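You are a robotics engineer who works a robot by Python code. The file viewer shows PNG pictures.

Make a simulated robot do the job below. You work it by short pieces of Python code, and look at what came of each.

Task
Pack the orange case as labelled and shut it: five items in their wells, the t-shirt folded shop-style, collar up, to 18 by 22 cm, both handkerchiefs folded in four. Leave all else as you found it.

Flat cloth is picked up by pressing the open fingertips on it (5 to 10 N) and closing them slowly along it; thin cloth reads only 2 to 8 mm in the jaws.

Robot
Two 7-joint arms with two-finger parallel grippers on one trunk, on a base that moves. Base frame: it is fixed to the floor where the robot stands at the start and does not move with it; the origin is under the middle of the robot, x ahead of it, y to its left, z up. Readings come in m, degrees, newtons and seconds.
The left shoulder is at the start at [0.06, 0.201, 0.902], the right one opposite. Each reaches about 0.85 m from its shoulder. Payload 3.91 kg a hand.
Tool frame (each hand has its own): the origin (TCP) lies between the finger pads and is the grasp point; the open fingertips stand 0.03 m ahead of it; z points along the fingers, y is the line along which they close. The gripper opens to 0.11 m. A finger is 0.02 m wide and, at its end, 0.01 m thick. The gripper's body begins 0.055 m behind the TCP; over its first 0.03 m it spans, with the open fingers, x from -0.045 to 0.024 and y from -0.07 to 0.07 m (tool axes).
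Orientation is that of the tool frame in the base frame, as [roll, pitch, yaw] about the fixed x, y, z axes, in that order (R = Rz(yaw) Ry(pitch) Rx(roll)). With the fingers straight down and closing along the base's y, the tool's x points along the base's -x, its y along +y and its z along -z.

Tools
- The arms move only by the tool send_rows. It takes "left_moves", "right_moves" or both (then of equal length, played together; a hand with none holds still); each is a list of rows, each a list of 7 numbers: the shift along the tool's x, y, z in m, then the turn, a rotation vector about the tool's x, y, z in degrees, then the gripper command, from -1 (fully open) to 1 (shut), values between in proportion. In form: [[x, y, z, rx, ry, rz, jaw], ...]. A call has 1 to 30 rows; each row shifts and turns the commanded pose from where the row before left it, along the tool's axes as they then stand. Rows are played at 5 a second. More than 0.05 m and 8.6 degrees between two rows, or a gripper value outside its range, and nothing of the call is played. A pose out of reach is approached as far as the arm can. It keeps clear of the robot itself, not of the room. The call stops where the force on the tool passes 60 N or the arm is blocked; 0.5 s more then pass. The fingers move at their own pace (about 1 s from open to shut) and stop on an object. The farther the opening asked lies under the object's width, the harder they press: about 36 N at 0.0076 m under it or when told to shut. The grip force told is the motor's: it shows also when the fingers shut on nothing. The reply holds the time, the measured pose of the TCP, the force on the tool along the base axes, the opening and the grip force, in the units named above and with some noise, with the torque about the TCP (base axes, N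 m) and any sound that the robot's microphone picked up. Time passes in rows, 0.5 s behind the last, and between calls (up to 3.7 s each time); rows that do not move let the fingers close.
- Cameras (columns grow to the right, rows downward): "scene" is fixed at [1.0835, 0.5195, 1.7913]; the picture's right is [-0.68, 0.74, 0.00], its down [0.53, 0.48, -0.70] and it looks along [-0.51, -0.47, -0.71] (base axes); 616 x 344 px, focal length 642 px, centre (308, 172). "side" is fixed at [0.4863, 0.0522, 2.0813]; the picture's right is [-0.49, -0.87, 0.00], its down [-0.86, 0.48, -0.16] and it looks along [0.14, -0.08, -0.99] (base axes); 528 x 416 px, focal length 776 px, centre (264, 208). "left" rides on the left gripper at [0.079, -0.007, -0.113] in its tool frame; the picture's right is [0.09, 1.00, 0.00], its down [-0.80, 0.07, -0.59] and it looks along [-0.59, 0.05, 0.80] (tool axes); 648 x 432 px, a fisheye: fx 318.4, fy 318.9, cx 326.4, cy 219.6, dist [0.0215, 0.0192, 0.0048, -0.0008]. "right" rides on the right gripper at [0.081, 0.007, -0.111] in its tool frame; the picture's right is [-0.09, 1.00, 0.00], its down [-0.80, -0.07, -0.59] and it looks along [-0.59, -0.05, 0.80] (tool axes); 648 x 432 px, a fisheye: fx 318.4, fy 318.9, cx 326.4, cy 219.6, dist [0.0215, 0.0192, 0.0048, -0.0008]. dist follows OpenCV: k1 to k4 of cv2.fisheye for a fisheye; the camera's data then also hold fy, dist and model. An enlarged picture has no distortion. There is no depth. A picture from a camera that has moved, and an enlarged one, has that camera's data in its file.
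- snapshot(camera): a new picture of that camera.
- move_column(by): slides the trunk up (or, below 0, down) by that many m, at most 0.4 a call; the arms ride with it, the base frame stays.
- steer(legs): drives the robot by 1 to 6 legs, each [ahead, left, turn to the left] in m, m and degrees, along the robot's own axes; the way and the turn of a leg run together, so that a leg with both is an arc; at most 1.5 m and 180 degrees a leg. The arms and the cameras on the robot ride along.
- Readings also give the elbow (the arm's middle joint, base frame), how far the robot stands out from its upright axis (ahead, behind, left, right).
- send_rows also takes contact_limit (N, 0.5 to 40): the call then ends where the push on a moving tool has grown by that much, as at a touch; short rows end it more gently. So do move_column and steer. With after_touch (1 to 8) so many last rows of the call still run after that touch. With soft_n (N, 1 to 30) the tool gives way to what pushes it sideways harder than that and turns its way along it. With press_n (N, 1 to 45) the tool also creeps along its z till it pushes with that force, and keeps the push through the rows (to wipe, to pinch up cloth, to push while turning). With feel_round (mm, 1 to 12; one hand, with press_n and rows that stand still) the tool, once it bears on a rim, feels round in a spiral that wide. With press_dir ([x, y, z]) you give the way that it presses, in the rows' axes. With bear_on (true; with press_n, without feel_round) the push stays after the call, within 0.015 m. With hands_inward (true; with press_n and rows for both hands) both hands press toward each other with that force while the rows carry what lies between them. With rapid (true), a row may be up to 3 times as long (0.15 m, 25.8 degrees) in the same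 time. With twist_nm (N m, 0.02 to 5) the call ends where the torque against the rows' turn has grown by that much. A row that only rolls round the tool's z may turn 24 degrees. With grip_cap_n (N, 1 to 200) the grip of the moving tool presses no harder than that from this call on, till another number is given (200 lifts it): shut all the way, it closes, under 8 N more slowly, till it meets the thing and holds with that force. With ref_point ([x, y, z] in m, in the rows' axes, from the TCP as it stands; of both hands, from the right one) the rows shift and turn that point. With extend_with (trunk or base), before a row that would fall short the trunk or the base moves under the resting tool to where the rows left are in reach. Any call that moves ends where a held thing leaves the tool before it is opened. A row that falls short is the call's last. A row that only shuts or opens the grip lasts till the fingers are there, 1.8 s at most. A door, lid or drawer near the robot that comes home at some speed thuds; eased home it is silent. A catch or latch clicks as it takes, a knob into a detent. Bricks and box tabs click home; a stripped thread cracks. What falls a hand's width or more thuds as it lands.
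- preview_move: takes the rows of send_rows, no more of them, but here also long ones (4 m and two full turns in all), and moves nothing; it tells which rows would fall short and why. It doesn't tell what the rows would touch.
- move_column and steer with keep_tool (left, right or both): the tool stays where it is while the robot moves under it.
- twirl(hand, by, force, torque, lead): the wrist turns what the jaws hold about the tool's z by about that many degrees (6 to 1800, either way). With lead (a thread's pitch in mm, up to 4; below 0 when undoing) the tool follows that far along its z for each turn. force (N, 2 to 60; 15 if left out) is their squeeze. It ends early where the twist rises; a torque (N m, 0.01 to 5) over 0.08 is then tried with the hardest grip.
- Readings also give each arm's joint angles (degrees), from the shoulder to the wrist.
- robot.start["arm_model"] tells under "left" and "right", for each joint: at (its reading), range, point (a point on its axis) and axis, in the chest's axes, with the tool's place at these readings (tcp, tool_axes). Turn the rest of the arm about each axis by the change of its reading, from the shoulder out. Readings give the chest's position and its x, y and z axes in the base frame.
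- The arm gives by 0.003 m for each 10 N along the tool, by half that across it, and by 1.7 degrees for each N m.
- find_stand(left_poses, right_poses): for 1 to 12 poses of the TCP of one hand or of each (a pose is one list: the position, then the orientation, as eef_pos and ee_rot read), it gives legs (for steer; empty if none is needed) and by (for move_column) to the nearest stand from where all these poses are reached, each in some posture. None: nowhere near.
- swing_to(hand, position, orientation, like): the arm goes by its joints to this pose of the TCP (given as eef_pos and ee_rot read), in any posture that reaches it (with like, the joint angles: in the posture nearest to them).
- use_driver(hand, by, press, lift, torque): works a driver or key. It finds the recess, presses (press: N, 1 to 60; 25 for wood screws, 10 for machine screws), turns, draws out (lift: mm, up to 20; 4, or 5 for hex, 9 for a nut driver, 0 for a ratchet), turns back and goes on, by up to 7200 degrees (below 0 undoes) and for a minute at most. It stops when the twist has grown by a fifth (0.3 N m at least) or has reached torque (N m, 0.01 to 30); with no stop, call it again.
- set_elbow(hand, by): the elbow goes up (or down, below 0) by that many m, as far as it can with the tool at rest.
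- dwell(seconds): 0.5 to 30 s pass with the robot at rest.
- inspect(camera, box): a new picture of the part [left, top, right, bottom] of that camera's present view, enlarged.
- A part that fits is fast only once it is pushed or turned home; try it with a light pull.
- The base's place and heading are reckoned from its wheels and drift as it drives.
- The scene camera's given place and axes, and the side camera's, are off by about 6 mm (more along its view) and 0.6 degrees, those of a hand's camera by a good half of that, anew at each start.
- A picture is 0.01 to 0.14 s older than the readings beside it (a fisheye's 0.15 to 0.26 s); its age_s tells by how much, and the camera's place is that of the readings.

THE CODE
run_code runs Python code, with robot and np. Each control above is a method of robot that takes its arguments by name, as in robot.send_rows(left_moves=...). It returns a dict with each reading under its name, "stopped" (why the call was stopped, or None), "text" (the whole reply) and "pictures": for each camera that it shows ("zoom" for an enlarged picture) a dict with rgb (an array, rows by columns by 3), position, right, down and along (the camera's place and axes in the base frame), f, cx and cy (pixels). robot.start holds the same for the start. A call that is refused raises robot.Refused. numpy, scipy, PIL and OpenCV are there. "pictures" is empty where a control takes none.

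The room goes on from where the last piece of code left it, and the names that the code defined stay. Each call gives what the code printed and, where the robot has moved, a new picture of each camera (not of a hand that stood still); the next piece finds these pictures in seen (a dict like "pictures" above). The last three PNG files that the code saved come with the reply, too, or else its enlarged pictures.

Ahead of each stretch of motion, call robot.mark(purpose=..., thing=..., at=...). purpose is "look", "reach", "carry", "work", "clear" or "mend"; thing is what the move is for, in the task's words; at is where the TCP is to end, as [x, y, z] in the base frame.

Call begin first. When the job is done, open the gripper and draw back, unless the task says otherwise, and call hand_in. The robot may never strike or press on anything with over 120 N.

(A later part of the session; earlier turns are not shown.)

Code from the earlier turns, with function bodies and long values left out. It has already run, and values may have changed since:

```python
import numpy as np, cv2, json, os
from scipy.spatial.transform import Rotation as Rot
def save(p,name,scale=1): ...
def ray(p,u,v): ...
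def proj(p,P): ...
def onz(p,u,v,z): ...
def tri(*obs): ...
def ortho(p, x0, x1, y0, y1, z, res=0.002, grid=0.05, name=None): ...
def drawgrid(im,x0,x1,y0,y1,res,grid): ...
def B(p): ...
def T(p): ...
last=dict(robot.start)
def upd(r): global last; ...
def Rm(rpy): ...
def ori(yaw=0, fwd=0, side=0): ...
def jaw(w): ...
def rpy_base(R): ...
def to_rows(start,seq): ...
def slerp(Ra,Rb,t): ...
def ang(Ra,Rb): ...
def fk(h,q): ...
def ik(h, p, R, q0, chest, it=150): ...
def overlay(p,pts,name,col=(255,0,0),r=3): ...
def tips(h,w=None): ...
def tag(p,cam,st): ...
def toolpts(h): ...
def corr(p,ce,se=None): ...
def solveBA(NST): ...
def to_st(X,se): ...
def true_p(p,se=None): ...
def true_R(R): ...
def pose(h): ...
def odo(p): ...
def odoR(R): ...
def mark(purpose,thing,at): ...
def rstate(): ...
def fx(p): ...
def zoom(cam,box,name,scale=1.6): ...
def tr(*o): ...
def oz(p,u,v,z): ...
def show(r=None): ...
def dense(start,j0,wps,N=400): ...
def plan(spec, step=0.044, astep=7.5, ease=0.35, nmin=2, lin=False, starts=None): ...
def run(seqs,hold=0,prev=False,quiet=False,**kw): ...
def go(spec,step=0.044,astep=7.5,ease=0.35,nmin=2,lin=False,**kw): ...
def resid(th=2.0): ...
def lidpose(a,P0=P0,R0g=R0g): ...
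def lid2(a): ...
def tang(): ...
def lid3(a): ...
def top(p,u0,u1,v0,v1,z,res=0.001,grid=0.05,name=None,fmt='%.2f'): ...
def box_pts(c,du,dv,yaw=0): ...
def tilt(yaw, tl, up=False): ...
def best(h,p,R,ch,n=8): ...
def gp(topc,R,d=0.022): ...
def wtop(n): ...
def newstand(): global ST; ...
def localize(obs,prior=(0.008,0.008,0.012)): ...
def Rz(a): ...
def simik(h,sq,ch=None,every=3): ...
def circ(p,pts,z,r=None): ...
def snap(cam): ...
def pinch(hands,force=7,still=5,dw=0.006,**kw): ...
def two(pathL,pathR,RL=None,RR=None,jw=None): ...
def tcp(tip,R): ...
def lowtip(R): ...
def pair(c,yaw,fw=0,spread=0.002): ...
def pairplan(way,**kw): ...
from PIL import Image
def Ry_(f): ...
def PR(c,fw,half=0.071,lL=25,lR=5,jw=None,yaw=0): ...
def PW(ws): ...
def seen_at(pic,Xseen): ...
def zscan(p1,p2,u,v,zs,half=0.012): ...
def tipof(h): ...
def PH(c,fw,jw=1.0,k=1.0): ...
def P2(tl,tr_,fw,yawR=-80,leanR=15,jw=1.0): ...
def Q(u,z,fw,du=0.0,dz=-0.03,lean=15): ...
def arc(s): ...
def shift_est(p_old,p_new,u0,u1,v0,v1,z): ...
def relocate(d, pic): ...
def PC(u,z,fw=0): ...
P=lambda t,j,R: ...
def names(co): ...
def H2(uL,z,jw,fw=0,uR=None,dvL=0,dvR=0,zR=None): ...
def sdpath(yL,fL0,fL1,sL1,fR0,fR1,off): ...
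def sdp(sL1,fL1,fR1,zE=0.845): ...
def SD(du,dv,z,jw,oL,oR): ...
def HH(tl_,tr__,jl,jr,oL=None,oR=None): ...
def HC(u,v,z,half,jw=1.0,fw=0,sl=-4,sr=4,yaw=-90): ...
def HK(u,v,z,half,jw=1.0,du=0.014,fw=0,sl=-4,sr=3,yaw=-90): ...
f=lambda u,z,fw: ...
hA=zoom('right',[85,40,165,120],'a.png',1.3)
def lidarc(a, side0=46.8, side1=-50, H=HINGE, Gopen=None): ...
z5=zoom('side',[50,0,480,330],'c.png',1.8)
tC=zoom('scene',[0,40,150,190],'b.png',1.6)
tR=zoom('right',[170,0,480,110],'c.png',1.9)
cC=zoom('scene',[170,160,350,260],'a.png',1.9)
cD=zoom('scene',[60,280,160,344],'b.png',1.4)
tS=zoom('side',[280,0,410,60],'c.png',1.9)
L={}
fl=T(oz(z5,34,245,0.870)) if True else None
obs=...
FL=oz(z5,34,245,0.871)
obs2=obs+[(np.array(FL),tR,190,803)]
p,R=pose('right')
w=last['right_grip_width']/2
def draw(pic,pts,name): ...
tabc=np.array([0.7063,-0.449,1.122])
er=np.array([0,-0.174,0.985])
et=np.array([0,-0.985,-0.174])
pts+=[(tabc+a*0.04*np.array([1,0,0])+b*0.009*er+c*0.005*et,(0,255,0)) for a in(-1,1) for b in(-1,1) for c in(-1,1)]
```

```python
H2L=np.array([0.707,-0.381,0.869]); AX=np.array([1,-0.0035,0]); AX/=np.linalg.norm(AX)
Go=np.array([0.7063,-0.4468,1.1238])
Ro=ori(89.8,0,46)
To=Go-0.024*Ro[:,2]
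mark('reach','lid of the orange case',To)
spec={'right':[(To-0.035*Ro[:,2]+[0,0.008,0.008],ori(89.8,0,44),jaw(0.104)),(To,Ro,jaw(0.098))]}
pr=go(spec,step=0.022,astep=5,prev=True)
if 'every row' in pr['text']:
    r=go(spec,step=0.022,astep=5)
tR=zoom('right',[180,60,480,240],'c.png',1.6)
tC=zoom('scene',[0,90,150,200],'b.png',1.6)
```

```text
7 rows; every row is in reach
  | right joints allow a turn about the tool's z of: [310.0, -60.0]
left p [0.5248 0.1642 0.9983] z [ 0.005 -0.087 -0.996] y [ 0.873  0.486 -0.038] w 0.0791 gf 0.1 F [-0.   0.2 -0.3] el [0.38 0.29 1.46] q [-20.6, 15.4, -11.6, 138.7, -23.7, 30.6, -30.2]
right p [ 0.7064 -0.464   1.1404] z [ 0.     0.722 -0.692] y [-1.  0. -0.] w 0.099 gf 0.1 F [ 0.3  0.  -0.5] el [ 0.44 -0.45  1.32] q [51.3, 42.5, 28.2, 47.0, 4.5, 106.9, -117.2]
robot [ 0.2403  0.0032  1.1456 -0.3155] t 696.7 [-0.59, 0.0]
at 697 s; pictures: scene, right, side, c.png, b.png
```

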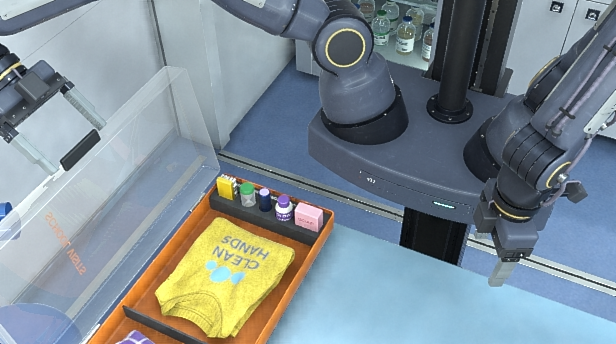

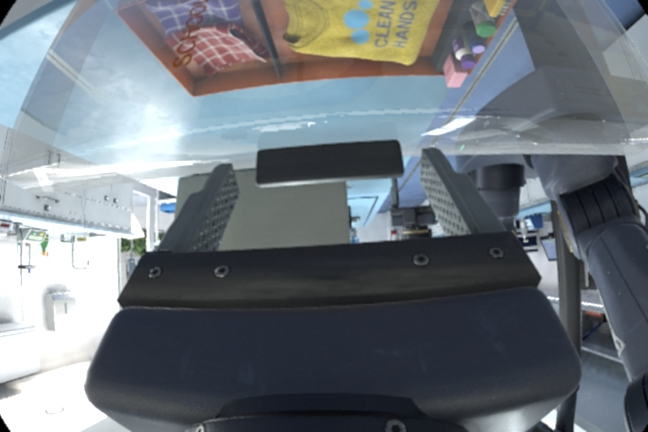

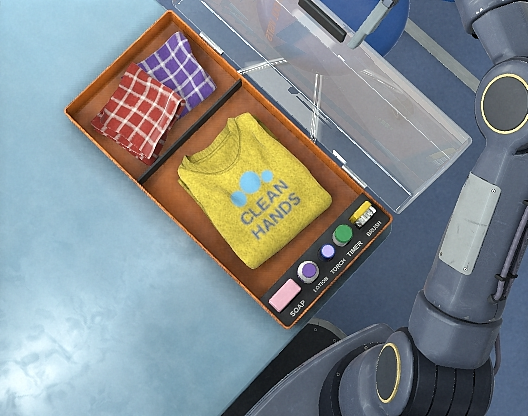

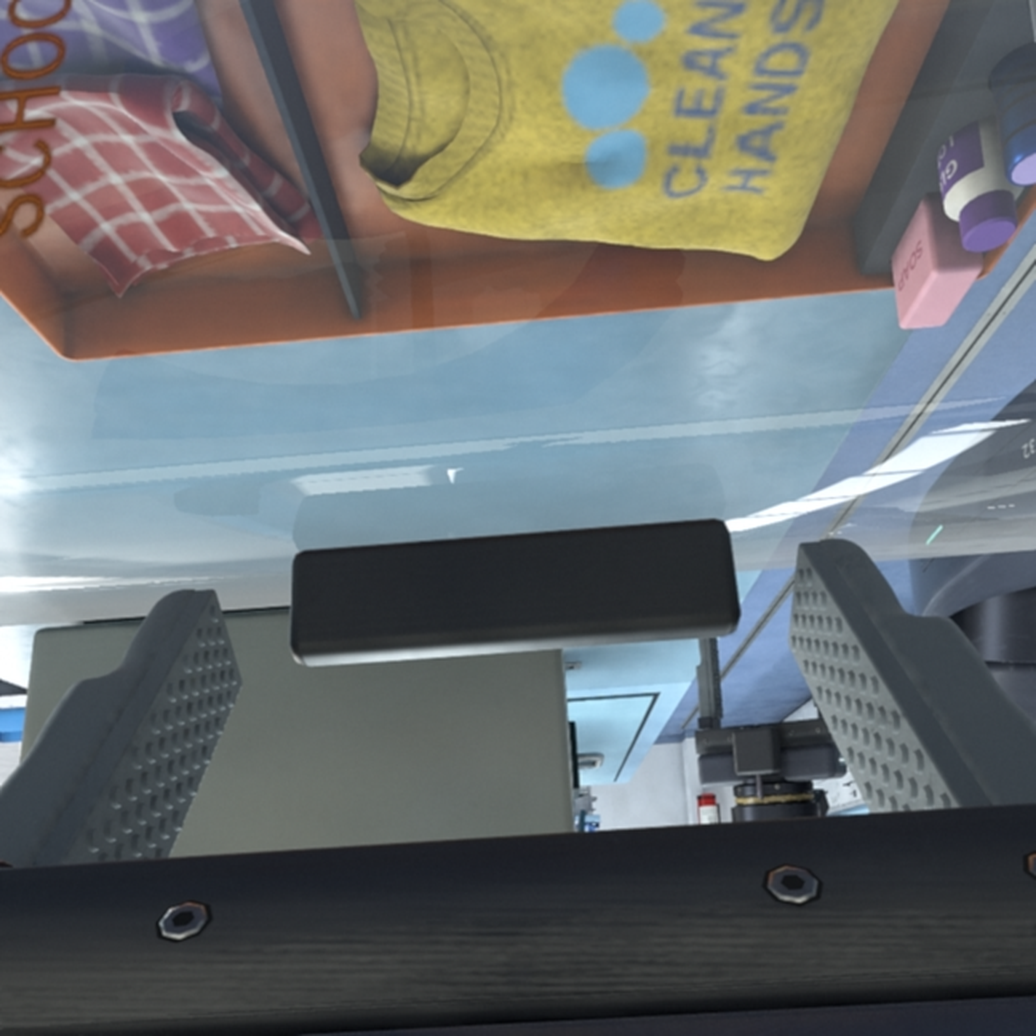

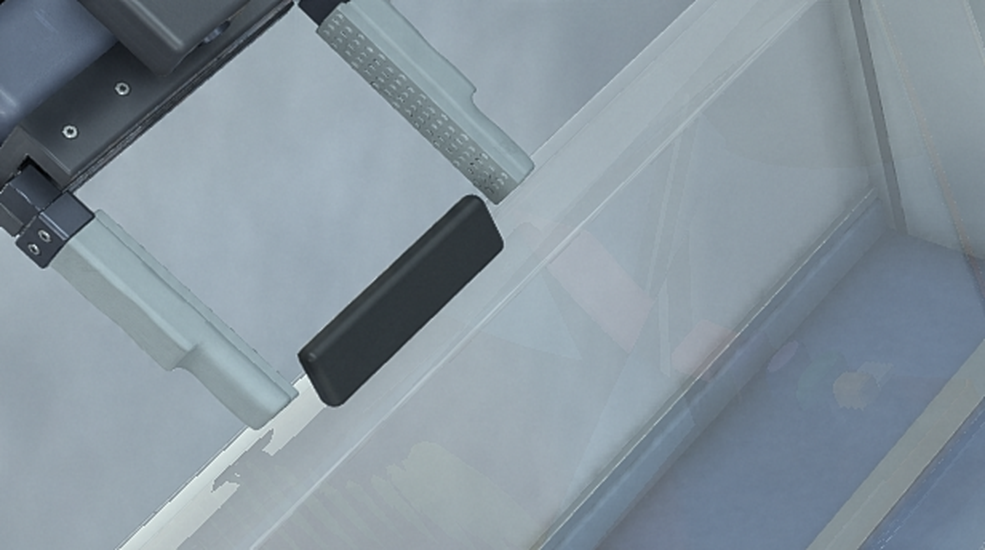

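```python
p,R=pose('right')
jg=jaw(0.070)
pg=p+0.002*R[:,2]
mark('work','lid of the orange case',pg)
r=run({'right':[(pg,R,jaw(0.088)),(pg,R,jg),(pg,R,jg),(pg,R,jg)]})
pg,Rg0=pose('right'); Gg=pg+0.024*Rg0[:,2]; F0=T(last['right_wrist_force']); print(Gg,F0)
def larc(a,dr=0.0):
    Ra=Rot.from_rotvec(-AX*np.radians(a)).as_matrix(); Rr=Rot.from_rotvec(-AX*np.radians(a*0.98)).as_matrix()@Rg0
    d=Ra@(Gg-H2L); e=d.copy(); e[0]=0; e/=np.linalg.norm(e)
    return H2L+d+dr*e-0.024*Rr[:,2],Rr,jg
def lforce():
    p,R=pose('right'); d=p+0.024*R[:,2]-H2L; d[0]=0; rad=np.linalg.norm(d); d/=rad; t=np.array([0,-d[2],d[1]]); F=T(last['right_wrist_force'])
    print('G angle',round(np.degrees(np.arctan2(d[2],d[1])),2),'r',round(rad,4),'radial',round(F@d,1),'tang(open +)',round(F@t,1),'Fu',round(F[0],1))
lforce()
pr=run({'right':[larc(a) for a in np.linspace(4,100,25)]},prev=True)
if 'every row' in pr['text'] and 0.077<last['right_grip_width']<0.082:
    mark('work','lid of the orange case',larc(45)[0])
    r=run({'right':[larc(a) for a in (1.5,4.5,8.5,13,17.5,22,26.5,31,35.5,39.5,43,45)]})
    lforce()
```

```text
| right joints allow a turn about the tool's z of: [310.0, -60.0]
left p [0.5246 0.1642 0.9983] z [ 0.005 -0.087 -0.996] y [ 0.873  0.486 -0.038] w 0.0791 gf 0.1 F [-0.1  0.2 -0.3] el [0.38 0.29 1.46] q [-20.6, 15.4, -11.6, 138.6, -23.7, 30.6, -30.3]
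right p [ 0.7056 -0.4626  1.1394] z [-0.002  0.722 -0.692] y [-1.    -0.001  0.002] w 0.0794 gf 35.1 F [-1.1  0.   0.1] el [ 0.44 -0.45  1.32] q [51.3, 42.4, 28.1, 47.5, 4.4, 106.6, -117.1]
robot [ 0.2399  0.0032  1.1456 -0.321 ] t 698.0 [-0.59, 0.0]
[ 0.7055 -0.4453  1.1228] [-1.1396  0.0357  0.1   ]
G angle 104.21 r 0.2618 radial 0.1 tang(open +) -0.1 Fu -1.1
25 rows; every row is in reach
  | right joints allow a turn about the tool's z of: [260.0, -110.0]
left p [0.5247 0.1651 0.9982] z [ 0.005 -0.087 -0.996] y [ 0.873  0.486 -0.038] w 0.0791 gf 0.0 F [ 0.   0.1 -0.2] el [0.38 0.29 1.46] q [-20.5, 15.5, -11.6, 138.6, -23.7, 30.6, -30.3]
right p [ 0.7068 -0.2468  1.1194] z [ 0.002  0.019 -1.   ] y [-1.     0.002 -0.002] w 0.0798 gf 35.4 F [-3.9  1.   4.4] el [ 0.42 -0.34  1.42] q [16.1, 23.0, 23.9, 92.8, -29.9, 70.8, -72.8]
robot [ 0.2395  0.0043  1.1456 -0.321 ] t 700.9 [-0.59, 0.0]
G angle 59.25 r 0.2634 radial 4.3 tang(open +) 1.4 Fu -3.9
at 701 s; pictures: scene, right, side
```

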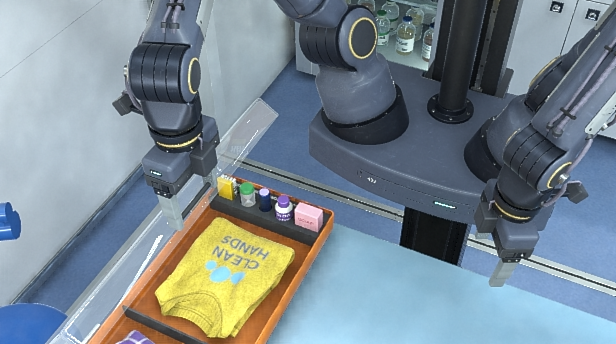

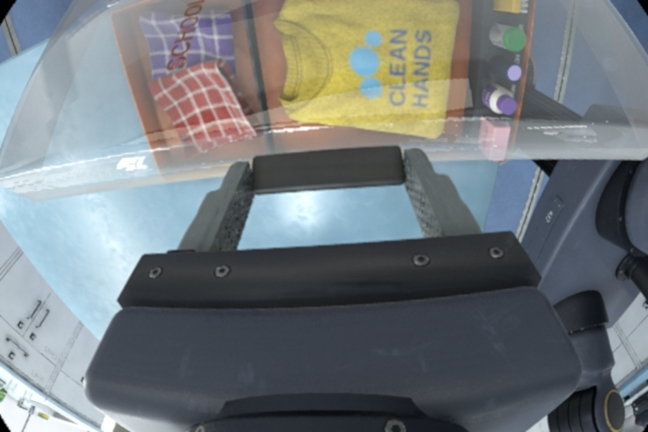

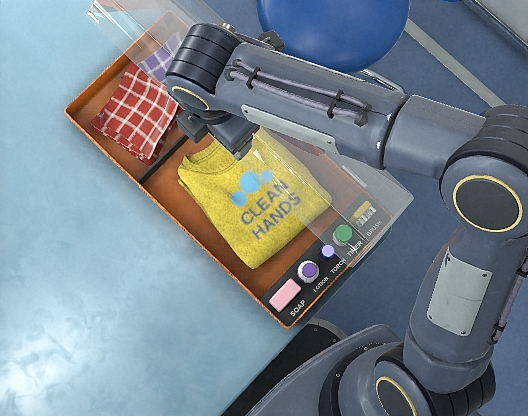

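```python
H2L=np.array([0.707,-0.3783,0.8675]); AX=np.array([1,0.002,0]); AX/=np.linalg.norm(AX)
pg,Rg0=pose('right'); Gg=pg+0.024*Rg0[:,2]
lforce()
d=Gg-H2L; a0=np.degrees(np.arctan2(d[2],d[1])); A=a0-9.5; print(a0,A)
As=list(np.interp(np.arange(1,15),[0,1,2,12,13,14],[0,2,5.5,A-3.8,A-1.2,A]))
seq=[]
for a in As:
    k=min(1,a/8); p,R,j=larc(a,0.0012*k); seq.append((p+[-0.0008*k,0,0],R,j))
mark('work','lid of the orange case',seq[-1][0])
r=run({'right':seq}); lforce()
zC=zoom('scene',[130,150,400,344],'a.png',1.8)
```

```text
G angle 59.92 r 0.2634 radial 4.3 tang(open +) 1.4 Fu -3.9
59.923784260284876 50.423784260284876
  | right joints allow a turn about the tool's z of: [250.0, -150.0]
left p [0.5249 0.165  0.9982] z [ 0.005 -0.087 -0.996] y [ 0.873  0.486 -0.038] w 0.0791 gf 0.0 F [0.1 0.2 0. ] el [0.38 0.29 1.46] q [-20.7, 15.3, -11.6, 138.8, -23.8, 30.5, -30.1]
right p [ 0.7082 -0.1007  0.9261] z [ 0.002 -0.75  -0.661] y [-1.    -0.001 -0.001] w 0.0798 gf 35.5 F [ 3.6 -8.  -1.3] el [ 0.59 -0.12  1.3 ] q [-23.0, 70.5, 6.3, 83.2, -61.9, 85.8, -21.5]
robot [ 0.241   0.0041  1.1457 -0.3281] t 704.1 [-0.59, 0.0]
G angle 9.35 r 0.263 radial -8.1 tang(open +) 0.0 Fu 3.6
at 704 s; pictures: scene, right, side, a.png
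```

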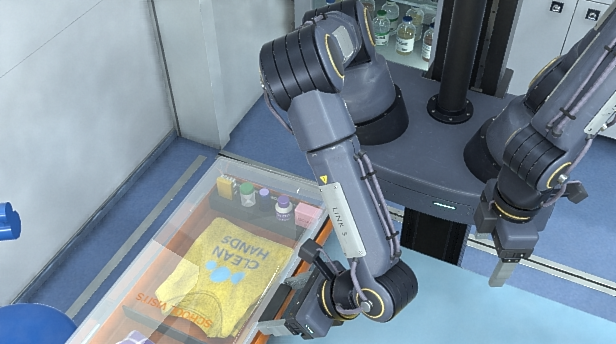

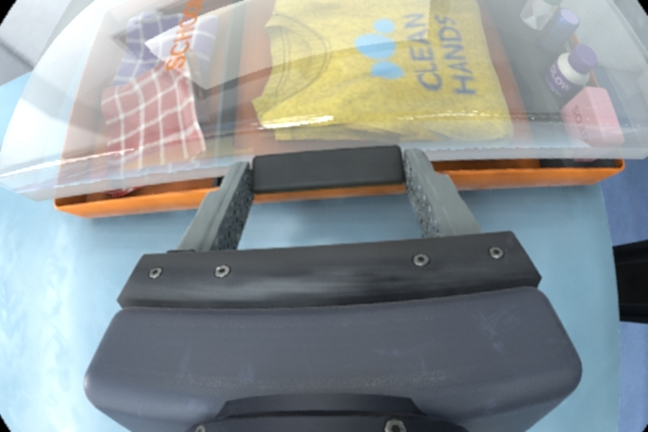

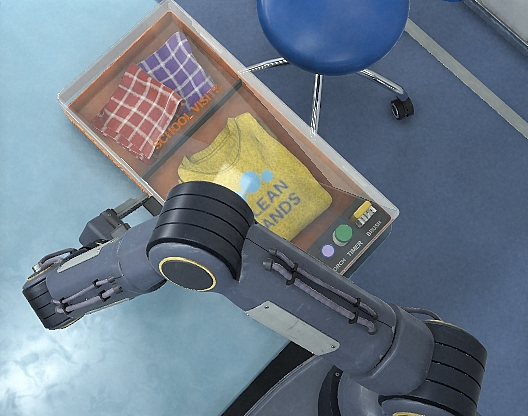

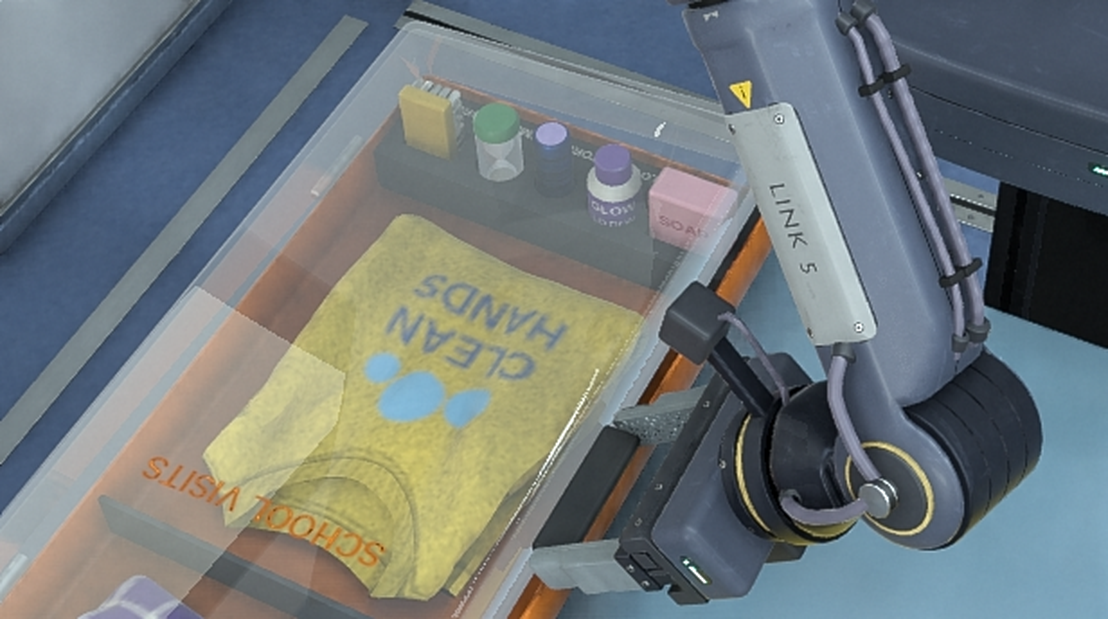

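```python
pg,Rg0=pose('right'); Gg=pg+0.024*Rg0[:,2]
seq=[]
for a,k in ((0.8,0.6),(1.8,1),(2.7,1),(3.3,1)):
    p,R,j=larc(a,-0.0019*k); seq.append((p+[0.0006*k,0,0],R,j))
mark('work','lid of the orange case',larc(5.2,-0.0019)[0])
r=run({'right':seq},quiet=True); lforce()
pg,Rg0=pose('right'); Gg=pg+0.024*Rg0[:,2]
r=run({'right':[larc(a) for a in np.arange(0.25,3.01,0.25)]},contact_limit=4); lforce()
zR=zoom('right',[40,110,640,250],'b.png',1.9)
zC=zoom('scene',[130,150,400,344],'a.png',1.8)
```

```text
G angle 6.17 r 0.2631 radial -4.9 tang(open +) -0.2 Fu 3.9
STOPPED: stopped in row 8 (right hand): the force on the tool changed by as much as was asked; the commanded pose now lies on the row's line, as far along as the tool got
  | right joints allow a turn about the tool's z of: [240.0, -150.0]
  | heard: click
  | stopped in row 8 (right hand): the force on the tool changed by as much as was asked; the commanded pose now lies on the row's line, as far along as the tool got
left p [0.5248 0.1653 0.998 ] z [ 0.003 -0.088 -0.996] y [ 0.873  0.486 -0.04 ] w 0.0791 gf 0.1 F [-0.1  0.1 -0.2] el [0.38 0.29 1.46] q [-20.6, 15.3, -11.6, 138.7, -23.8, 30.5, -30.2]
right p [ 0.7082 -0.097   0.9035] z [ 0.002 -0.799 -0.602] y [-1.    -0.001 -0.001] w 0.0798 gf 35.1 F [ 2.1 -4.8  1. ] el [ 0.6  -0.1   1.27] q [-24.4, 76.1, 4.2, 79.4, -62.4, 87.7, -20.4]
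robot [ 0.2408  0.0045  1.1457 -0.321 ] t 707.2 [-0.59, 0.0]
G angle 4.7 r 0.263 radial -4.7 tang(open +) 1.4 Fu 2.1
at 707 s; pictures: scene, right, side, b.png, a.png
```

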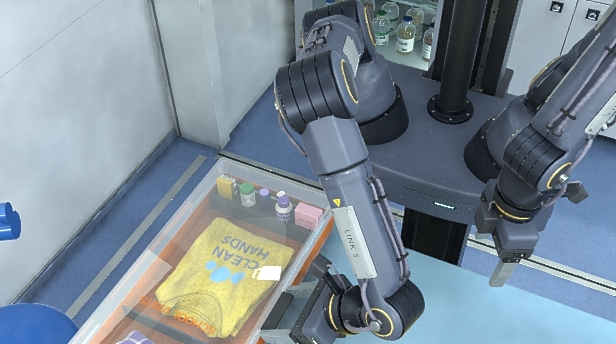

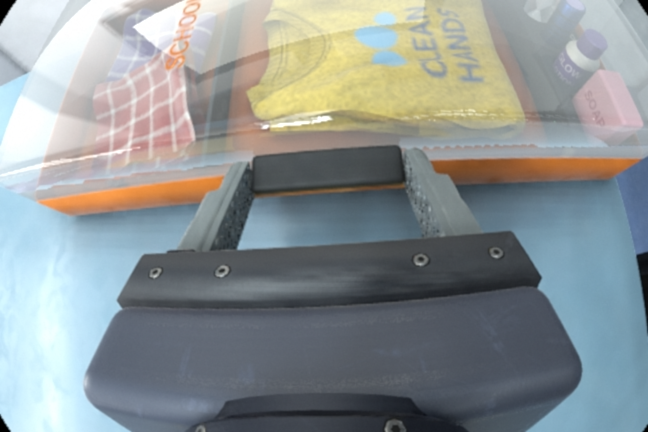

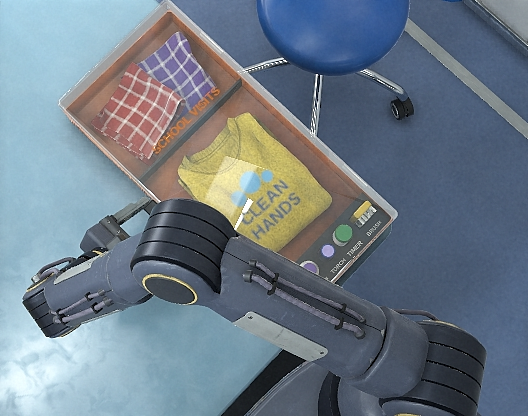

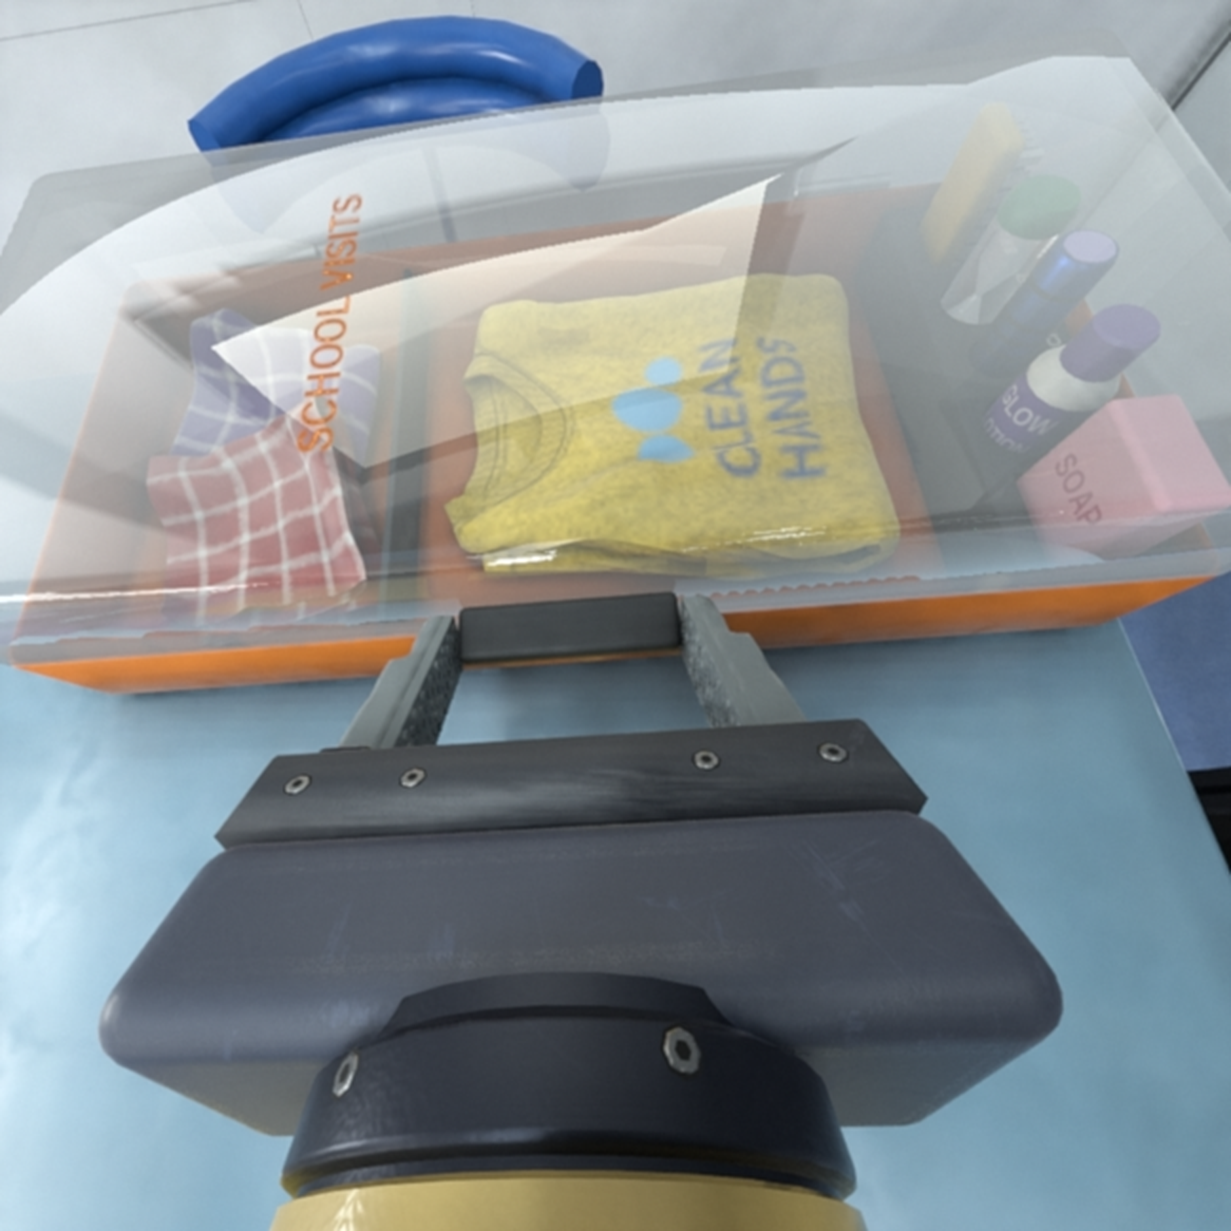

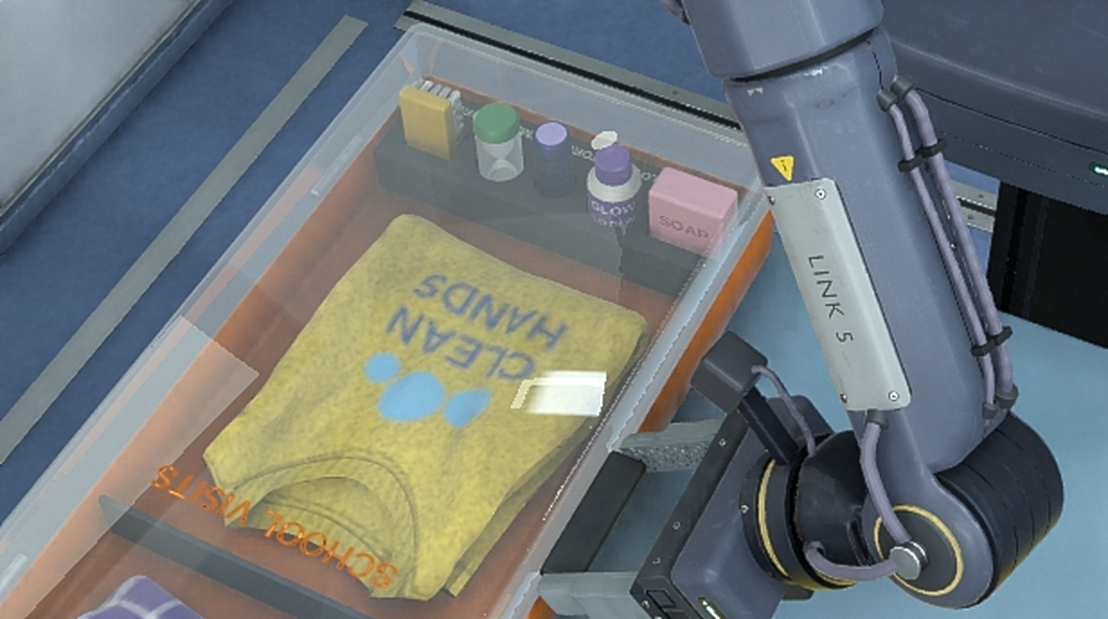

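```python
pg,Rg0=pose('right')
mark('work','lid of the orange case',pg+[0,0,-0.0015])
r=run({'right':[(pg+[0,-0.0004,-0.0008],Rg0,jg),(pg+[0,-0.0007,-0.0016],Rg0,jg),(pg+[0,-0.0007,-0.0016],Rg0,jg),(pg+[0,-0.0007,-0.0016],Rg0,jg)]}); lforce()
print(pg,pose('right')[0])
```

```text
| right joints allow a turn about the tool's z of: [240.0, -150.0]
left p [0.5247 0.1654 0.998 ] z [ 0.003 -0.088 -0.996] y [ 0.873  0.486 -0.04 ] w 0.0791 gf 0.1 F [ 0.1  0.2 -0.2] el [0.38 0.29 1.46] q [-20.6, 15.4, -11.6, 138.7, -23.8, 30.5, -30.2]
right p [ 0.7082 -0.097   0.9035] z [ 0.002 -0.799 -0.602] y [-1.    -0.001 -0.001] w 0.0798 gf 35.7 F [ 1.6 -4.8  5.9] el [ 0.6  -0.1   1.27] q [-24.4, 76.1, 4.2, 79.3, -62.4, 87.7, -20.5]
robot [ 0.2404  0.0046  1.1458 -0.321 ] t 708.0 [-0.59, 0.0]
G angle 4.7 r 0.263 radial -4.3 tang(open +) 6.3 Fu 1.6
[ 0.7082 -0.097   0.9035] [ 0.7082 -0.097   0.9035]
at 708 s; pictures: scene, side
```

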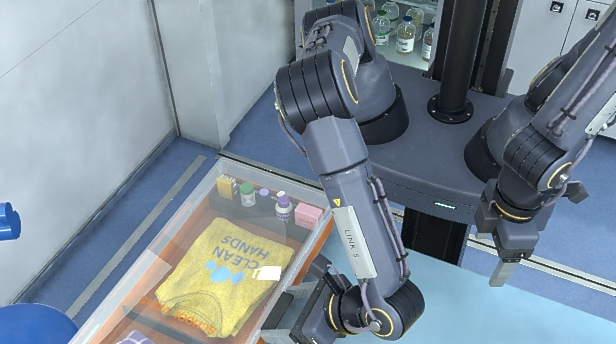

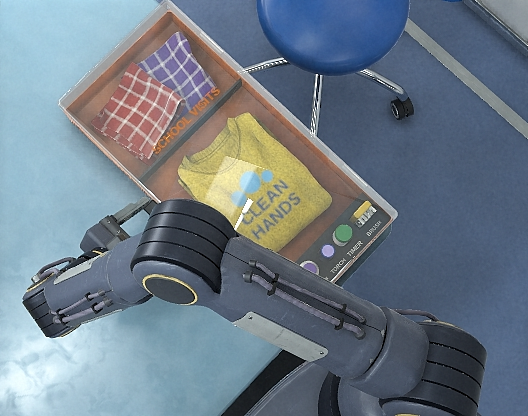

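```python
pg,Rg0=pose('right')
jo=jaw(0.106)
pe=np.array([0.69,-0.03,1.06]); Re=ori(80,0,-22)
mark('clear','lid of the orange case',pe)
p1=pg+[0,-0.001,0.0015]
r=run({'right':[(p1,Rg0,jaw(0.078)),(p1,Rg0,jo),(p1,Rg0,jo),(p1,Rg0,jo)]},quiet=True); print(last['right_grip_width'],T(last['right_wrist_force']))
spec={'right':[(pg-0.04*Rg0[:,2],Rg0,jo),(np.array([0.70,-0.04,0.99]),ori(87,0,-38),-1.0),(pe,Re,-1.0)]}
pr=go(spec,step=0.03,prev=True)
if 'every row' in pr['text'] and last['right_grip_width']>0.095:
    r=go(spec,step=0.03)
zC=zoom('scene',[70,140,370,344],'a.png',1.9)
zS=zoom('side',[40,0,420,340],'b.png',1.9)
zR=zoom('right',[100,30,560,250],'c.png',1.8)
```

```text
0.1057 [ 0.2868 -0.088   0.    ]
8 rows; every row is in reach
  | right joints allow a turn about the tool's z of: [270.0, -160.0]
left p [0.5249 0.1656 0.998 ] z [ 0.003 -0.088 -0.996] y [ 0.873  0.486 -0.04 ] w 0.0791 gf 0.0 F [-0.1  0.1 -0.2] el [0.38 0.29 1.46] q [-20.6, 15.5, -11.6, 138.7, -23.8, 30.4, -30.2]
right p [ 0.6894 -0.0311  1.0596] z [ 0.004 -0.372 -0.928] y [-0.985  0.156 -0.067] w 0.1095 gf 0.0 F [ 0.2  0.4 -0.3] el [ 0.53 -0.19  1.39] q [-21.8, 48.3, 19.2, 87.5, -46.5, 82.0, -20.2]
robot [ 0.2406  0.0048  1.146  -0.3155] t 712.0 [-0.59, 0.0]
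at 712 s; pictures: scene, right, side, a.png, b.png, c.png
```

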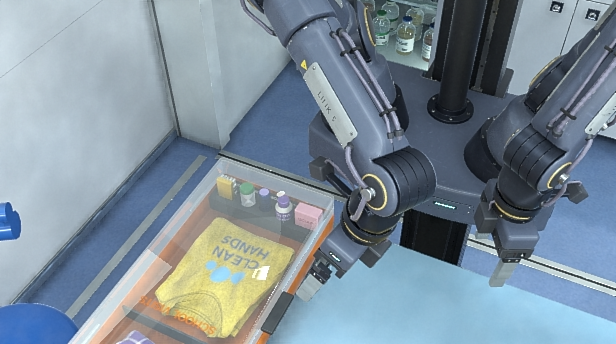

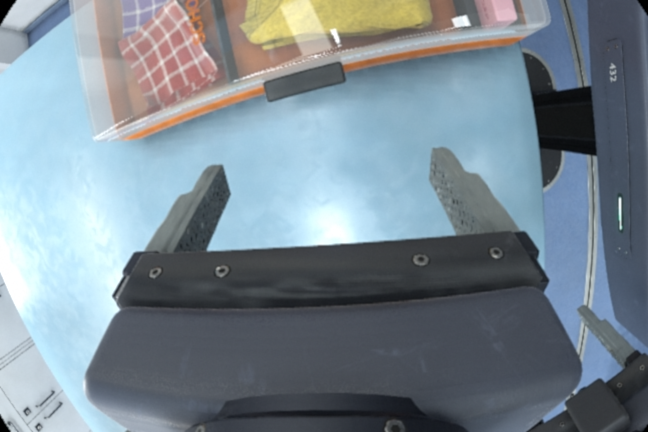

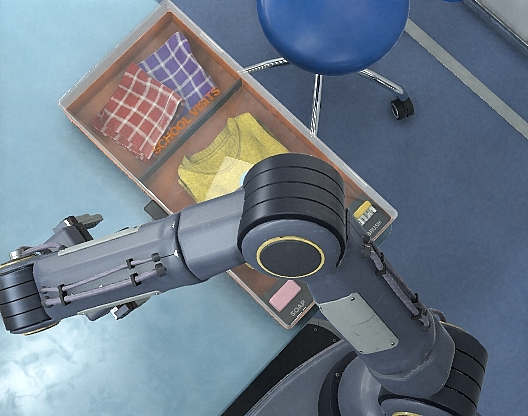

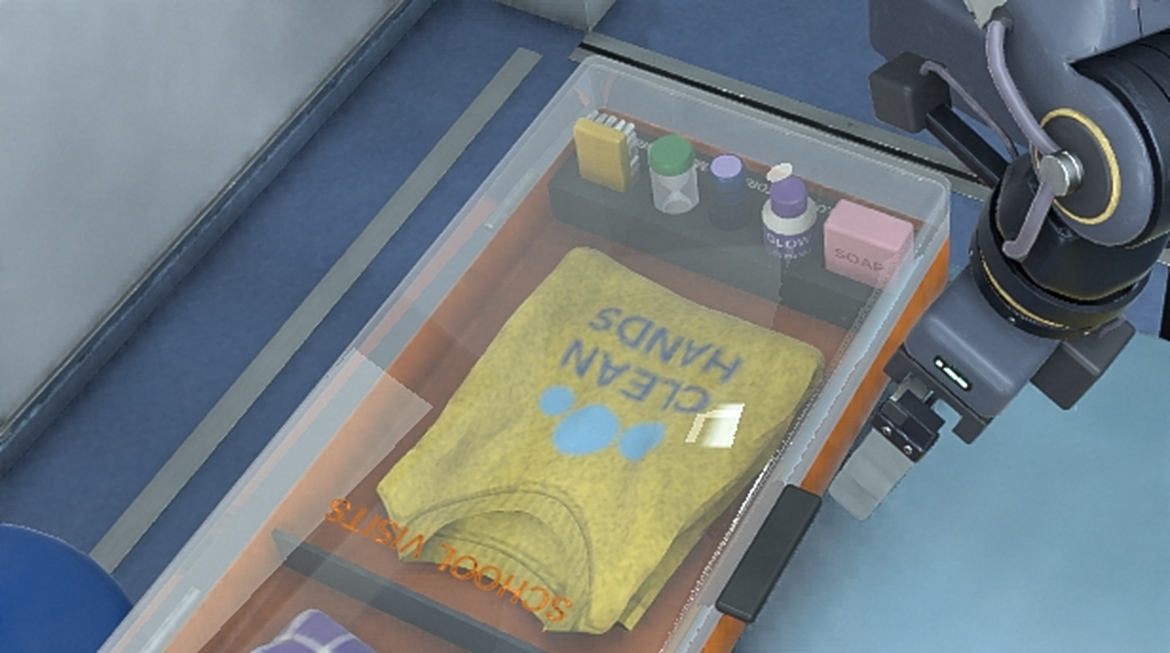

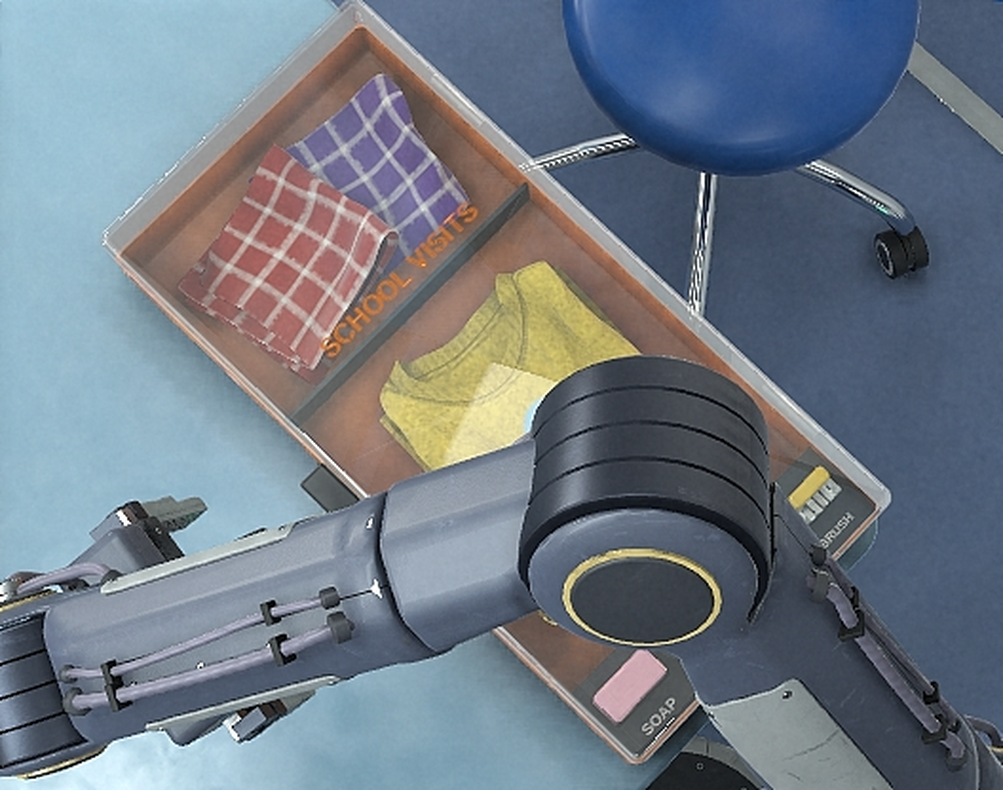

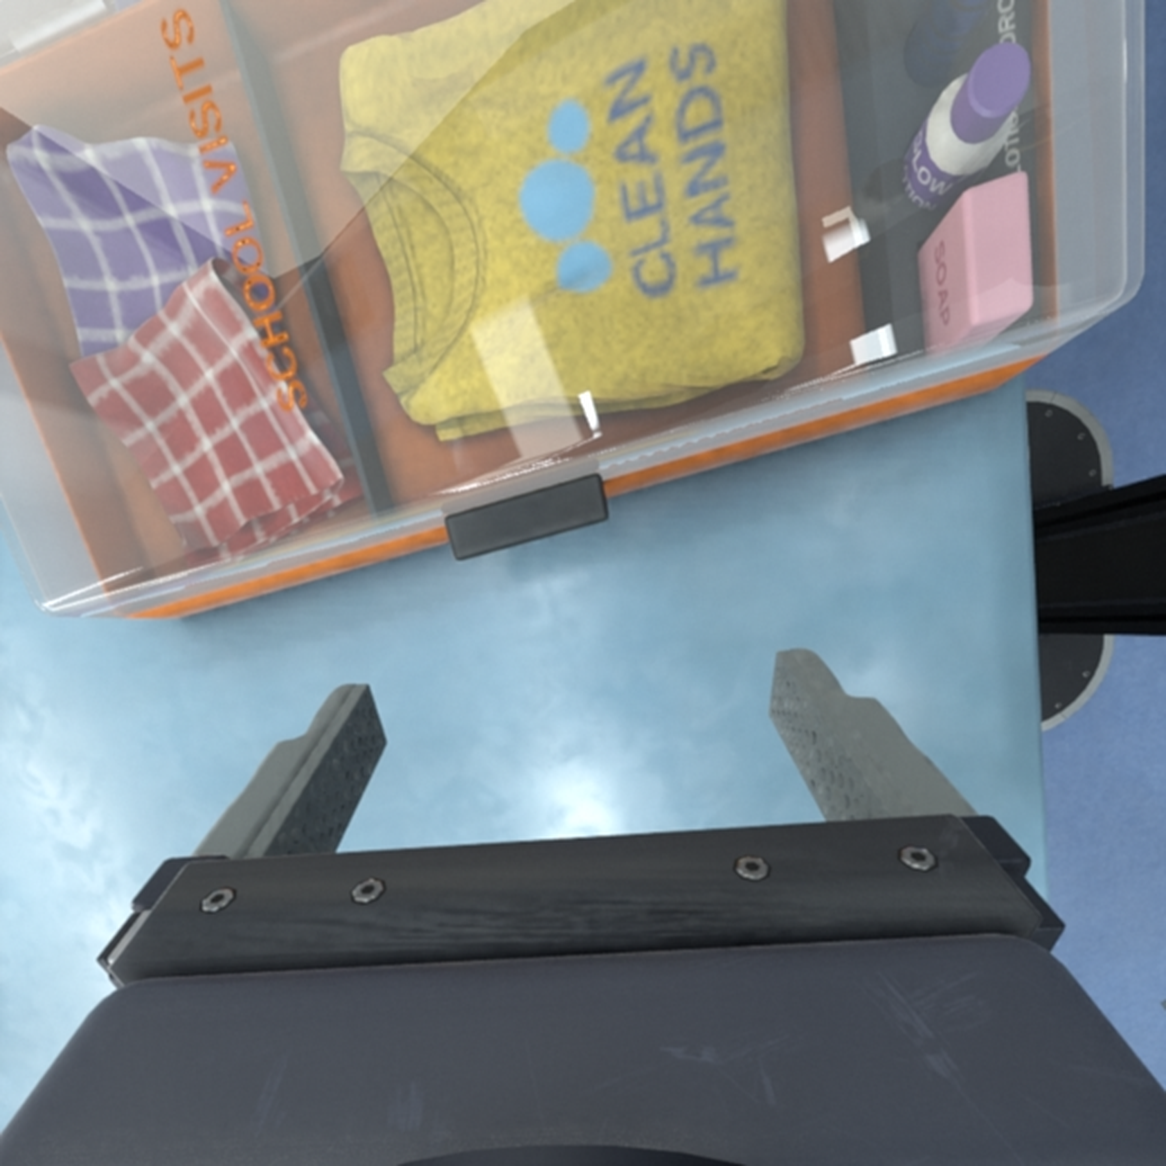

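```python
s0=robot.start['pictures']
sn=snap('scene'); sd=snap('side')
Image.fromarray(np.vstack([s0['scene']['rgb'],sn['rgb']])).resize((986,1100),Image.BICUBIC).save('a.png')
Image.fromarray(np.hstack([s0['side']['rgb'],sd['rgb']])).resize((1584,624),Image.BICUBIC).save('b.png')
show()
```

```text
left p [0.5249 0.1656 0.998 ] z [ 0.003 -0.088 -0.996] y [ 0.873  0.486 -0.04 ] w 0.0791 gf 0.0 F [-0.1  0.1 -0.2] el [0.38 0.29 1.46] q [-20.6, 15.5, -11.6, 138.7, -23.8, 30.4, -30.2]
right p [ 0.6894 -0.0311  1.0596] z [ 0.004 -0.372 -0.928] y [-0.985  0.156 -0.067] w 0.1095 gf 0.0 F [ 0.2  0.4 -0.3] el [ 0.53 -0.19  1.39] q [-21.8, 48.3, 19.2, 87.5, -46.5, 82.0, -20.2]
robot [ 0.2406  0.0048  1.146  -0.3155] t 712.0 [-0.59, 0.0]
at 712 s; pictures: a.png, b.png
```

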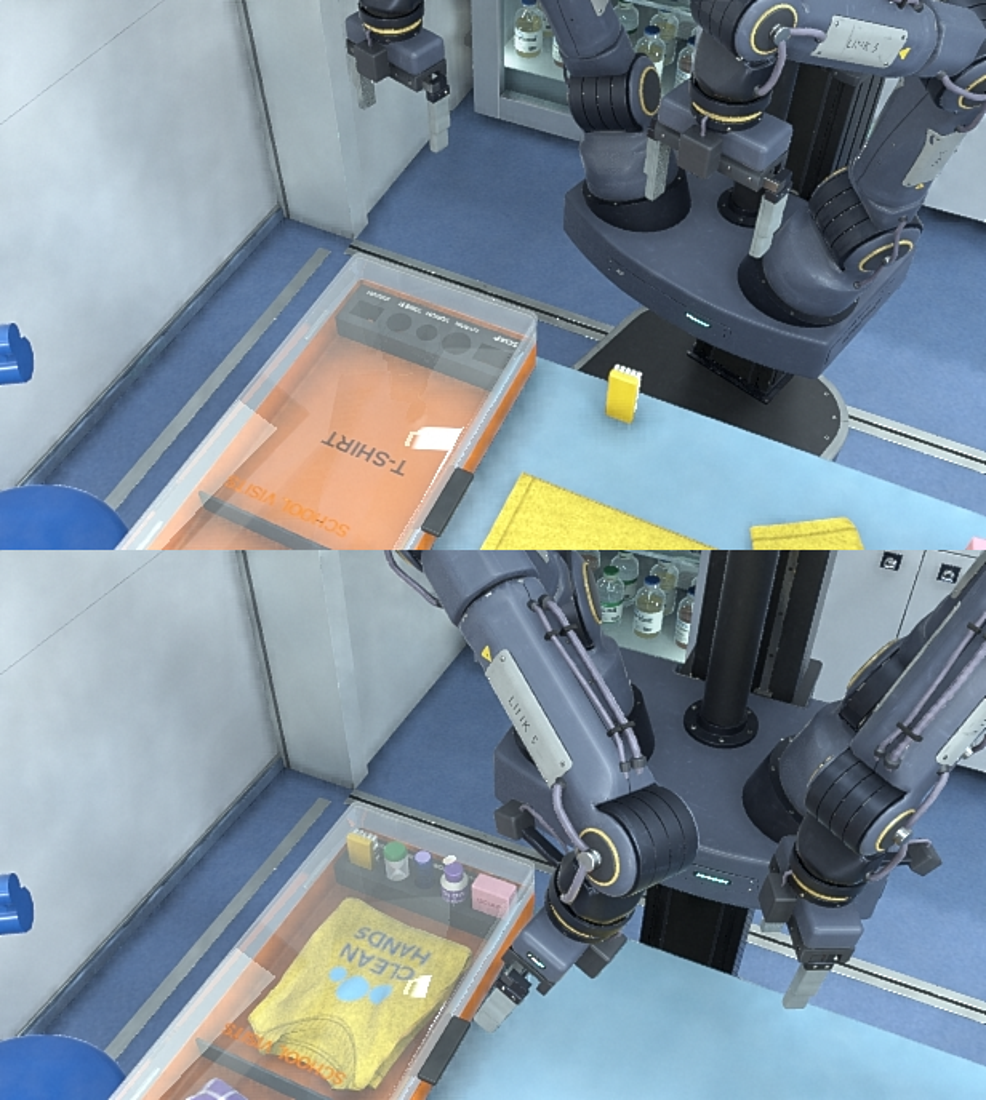

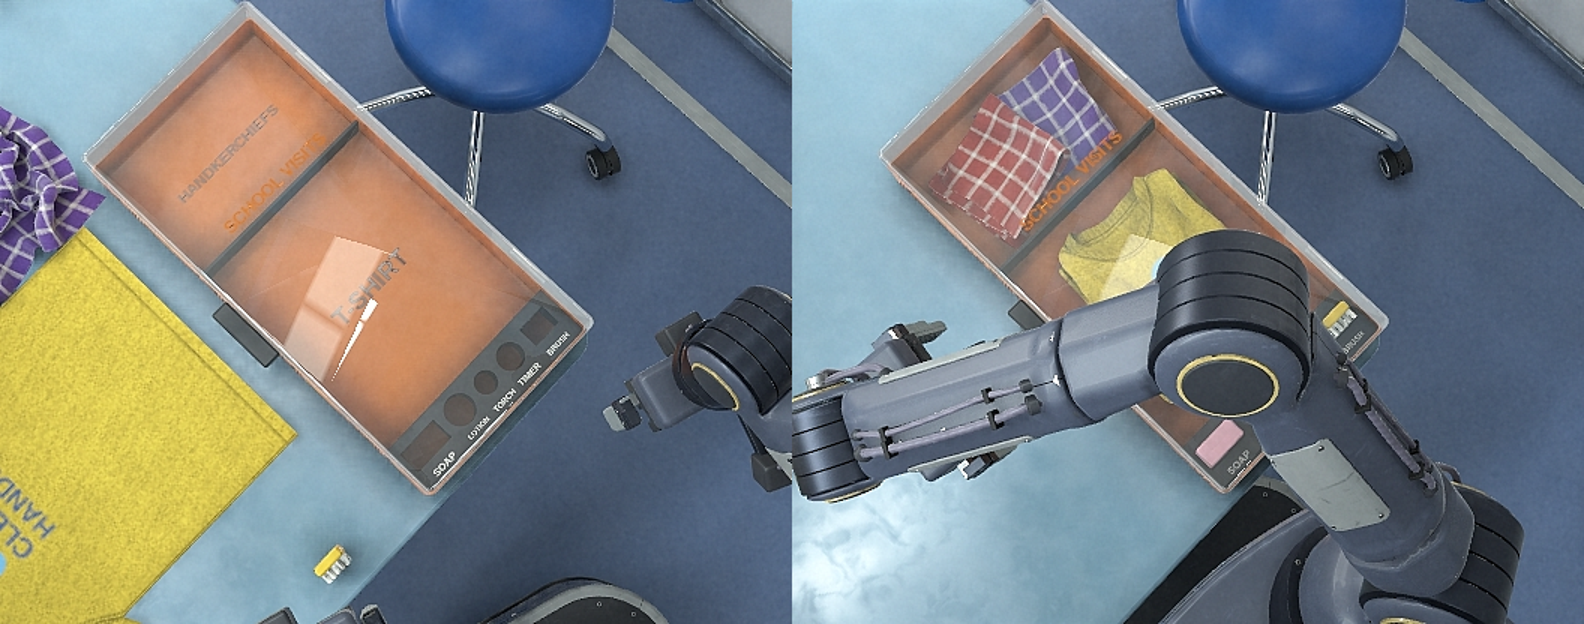

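Request:
hand_in()

```text
Handed in.
```

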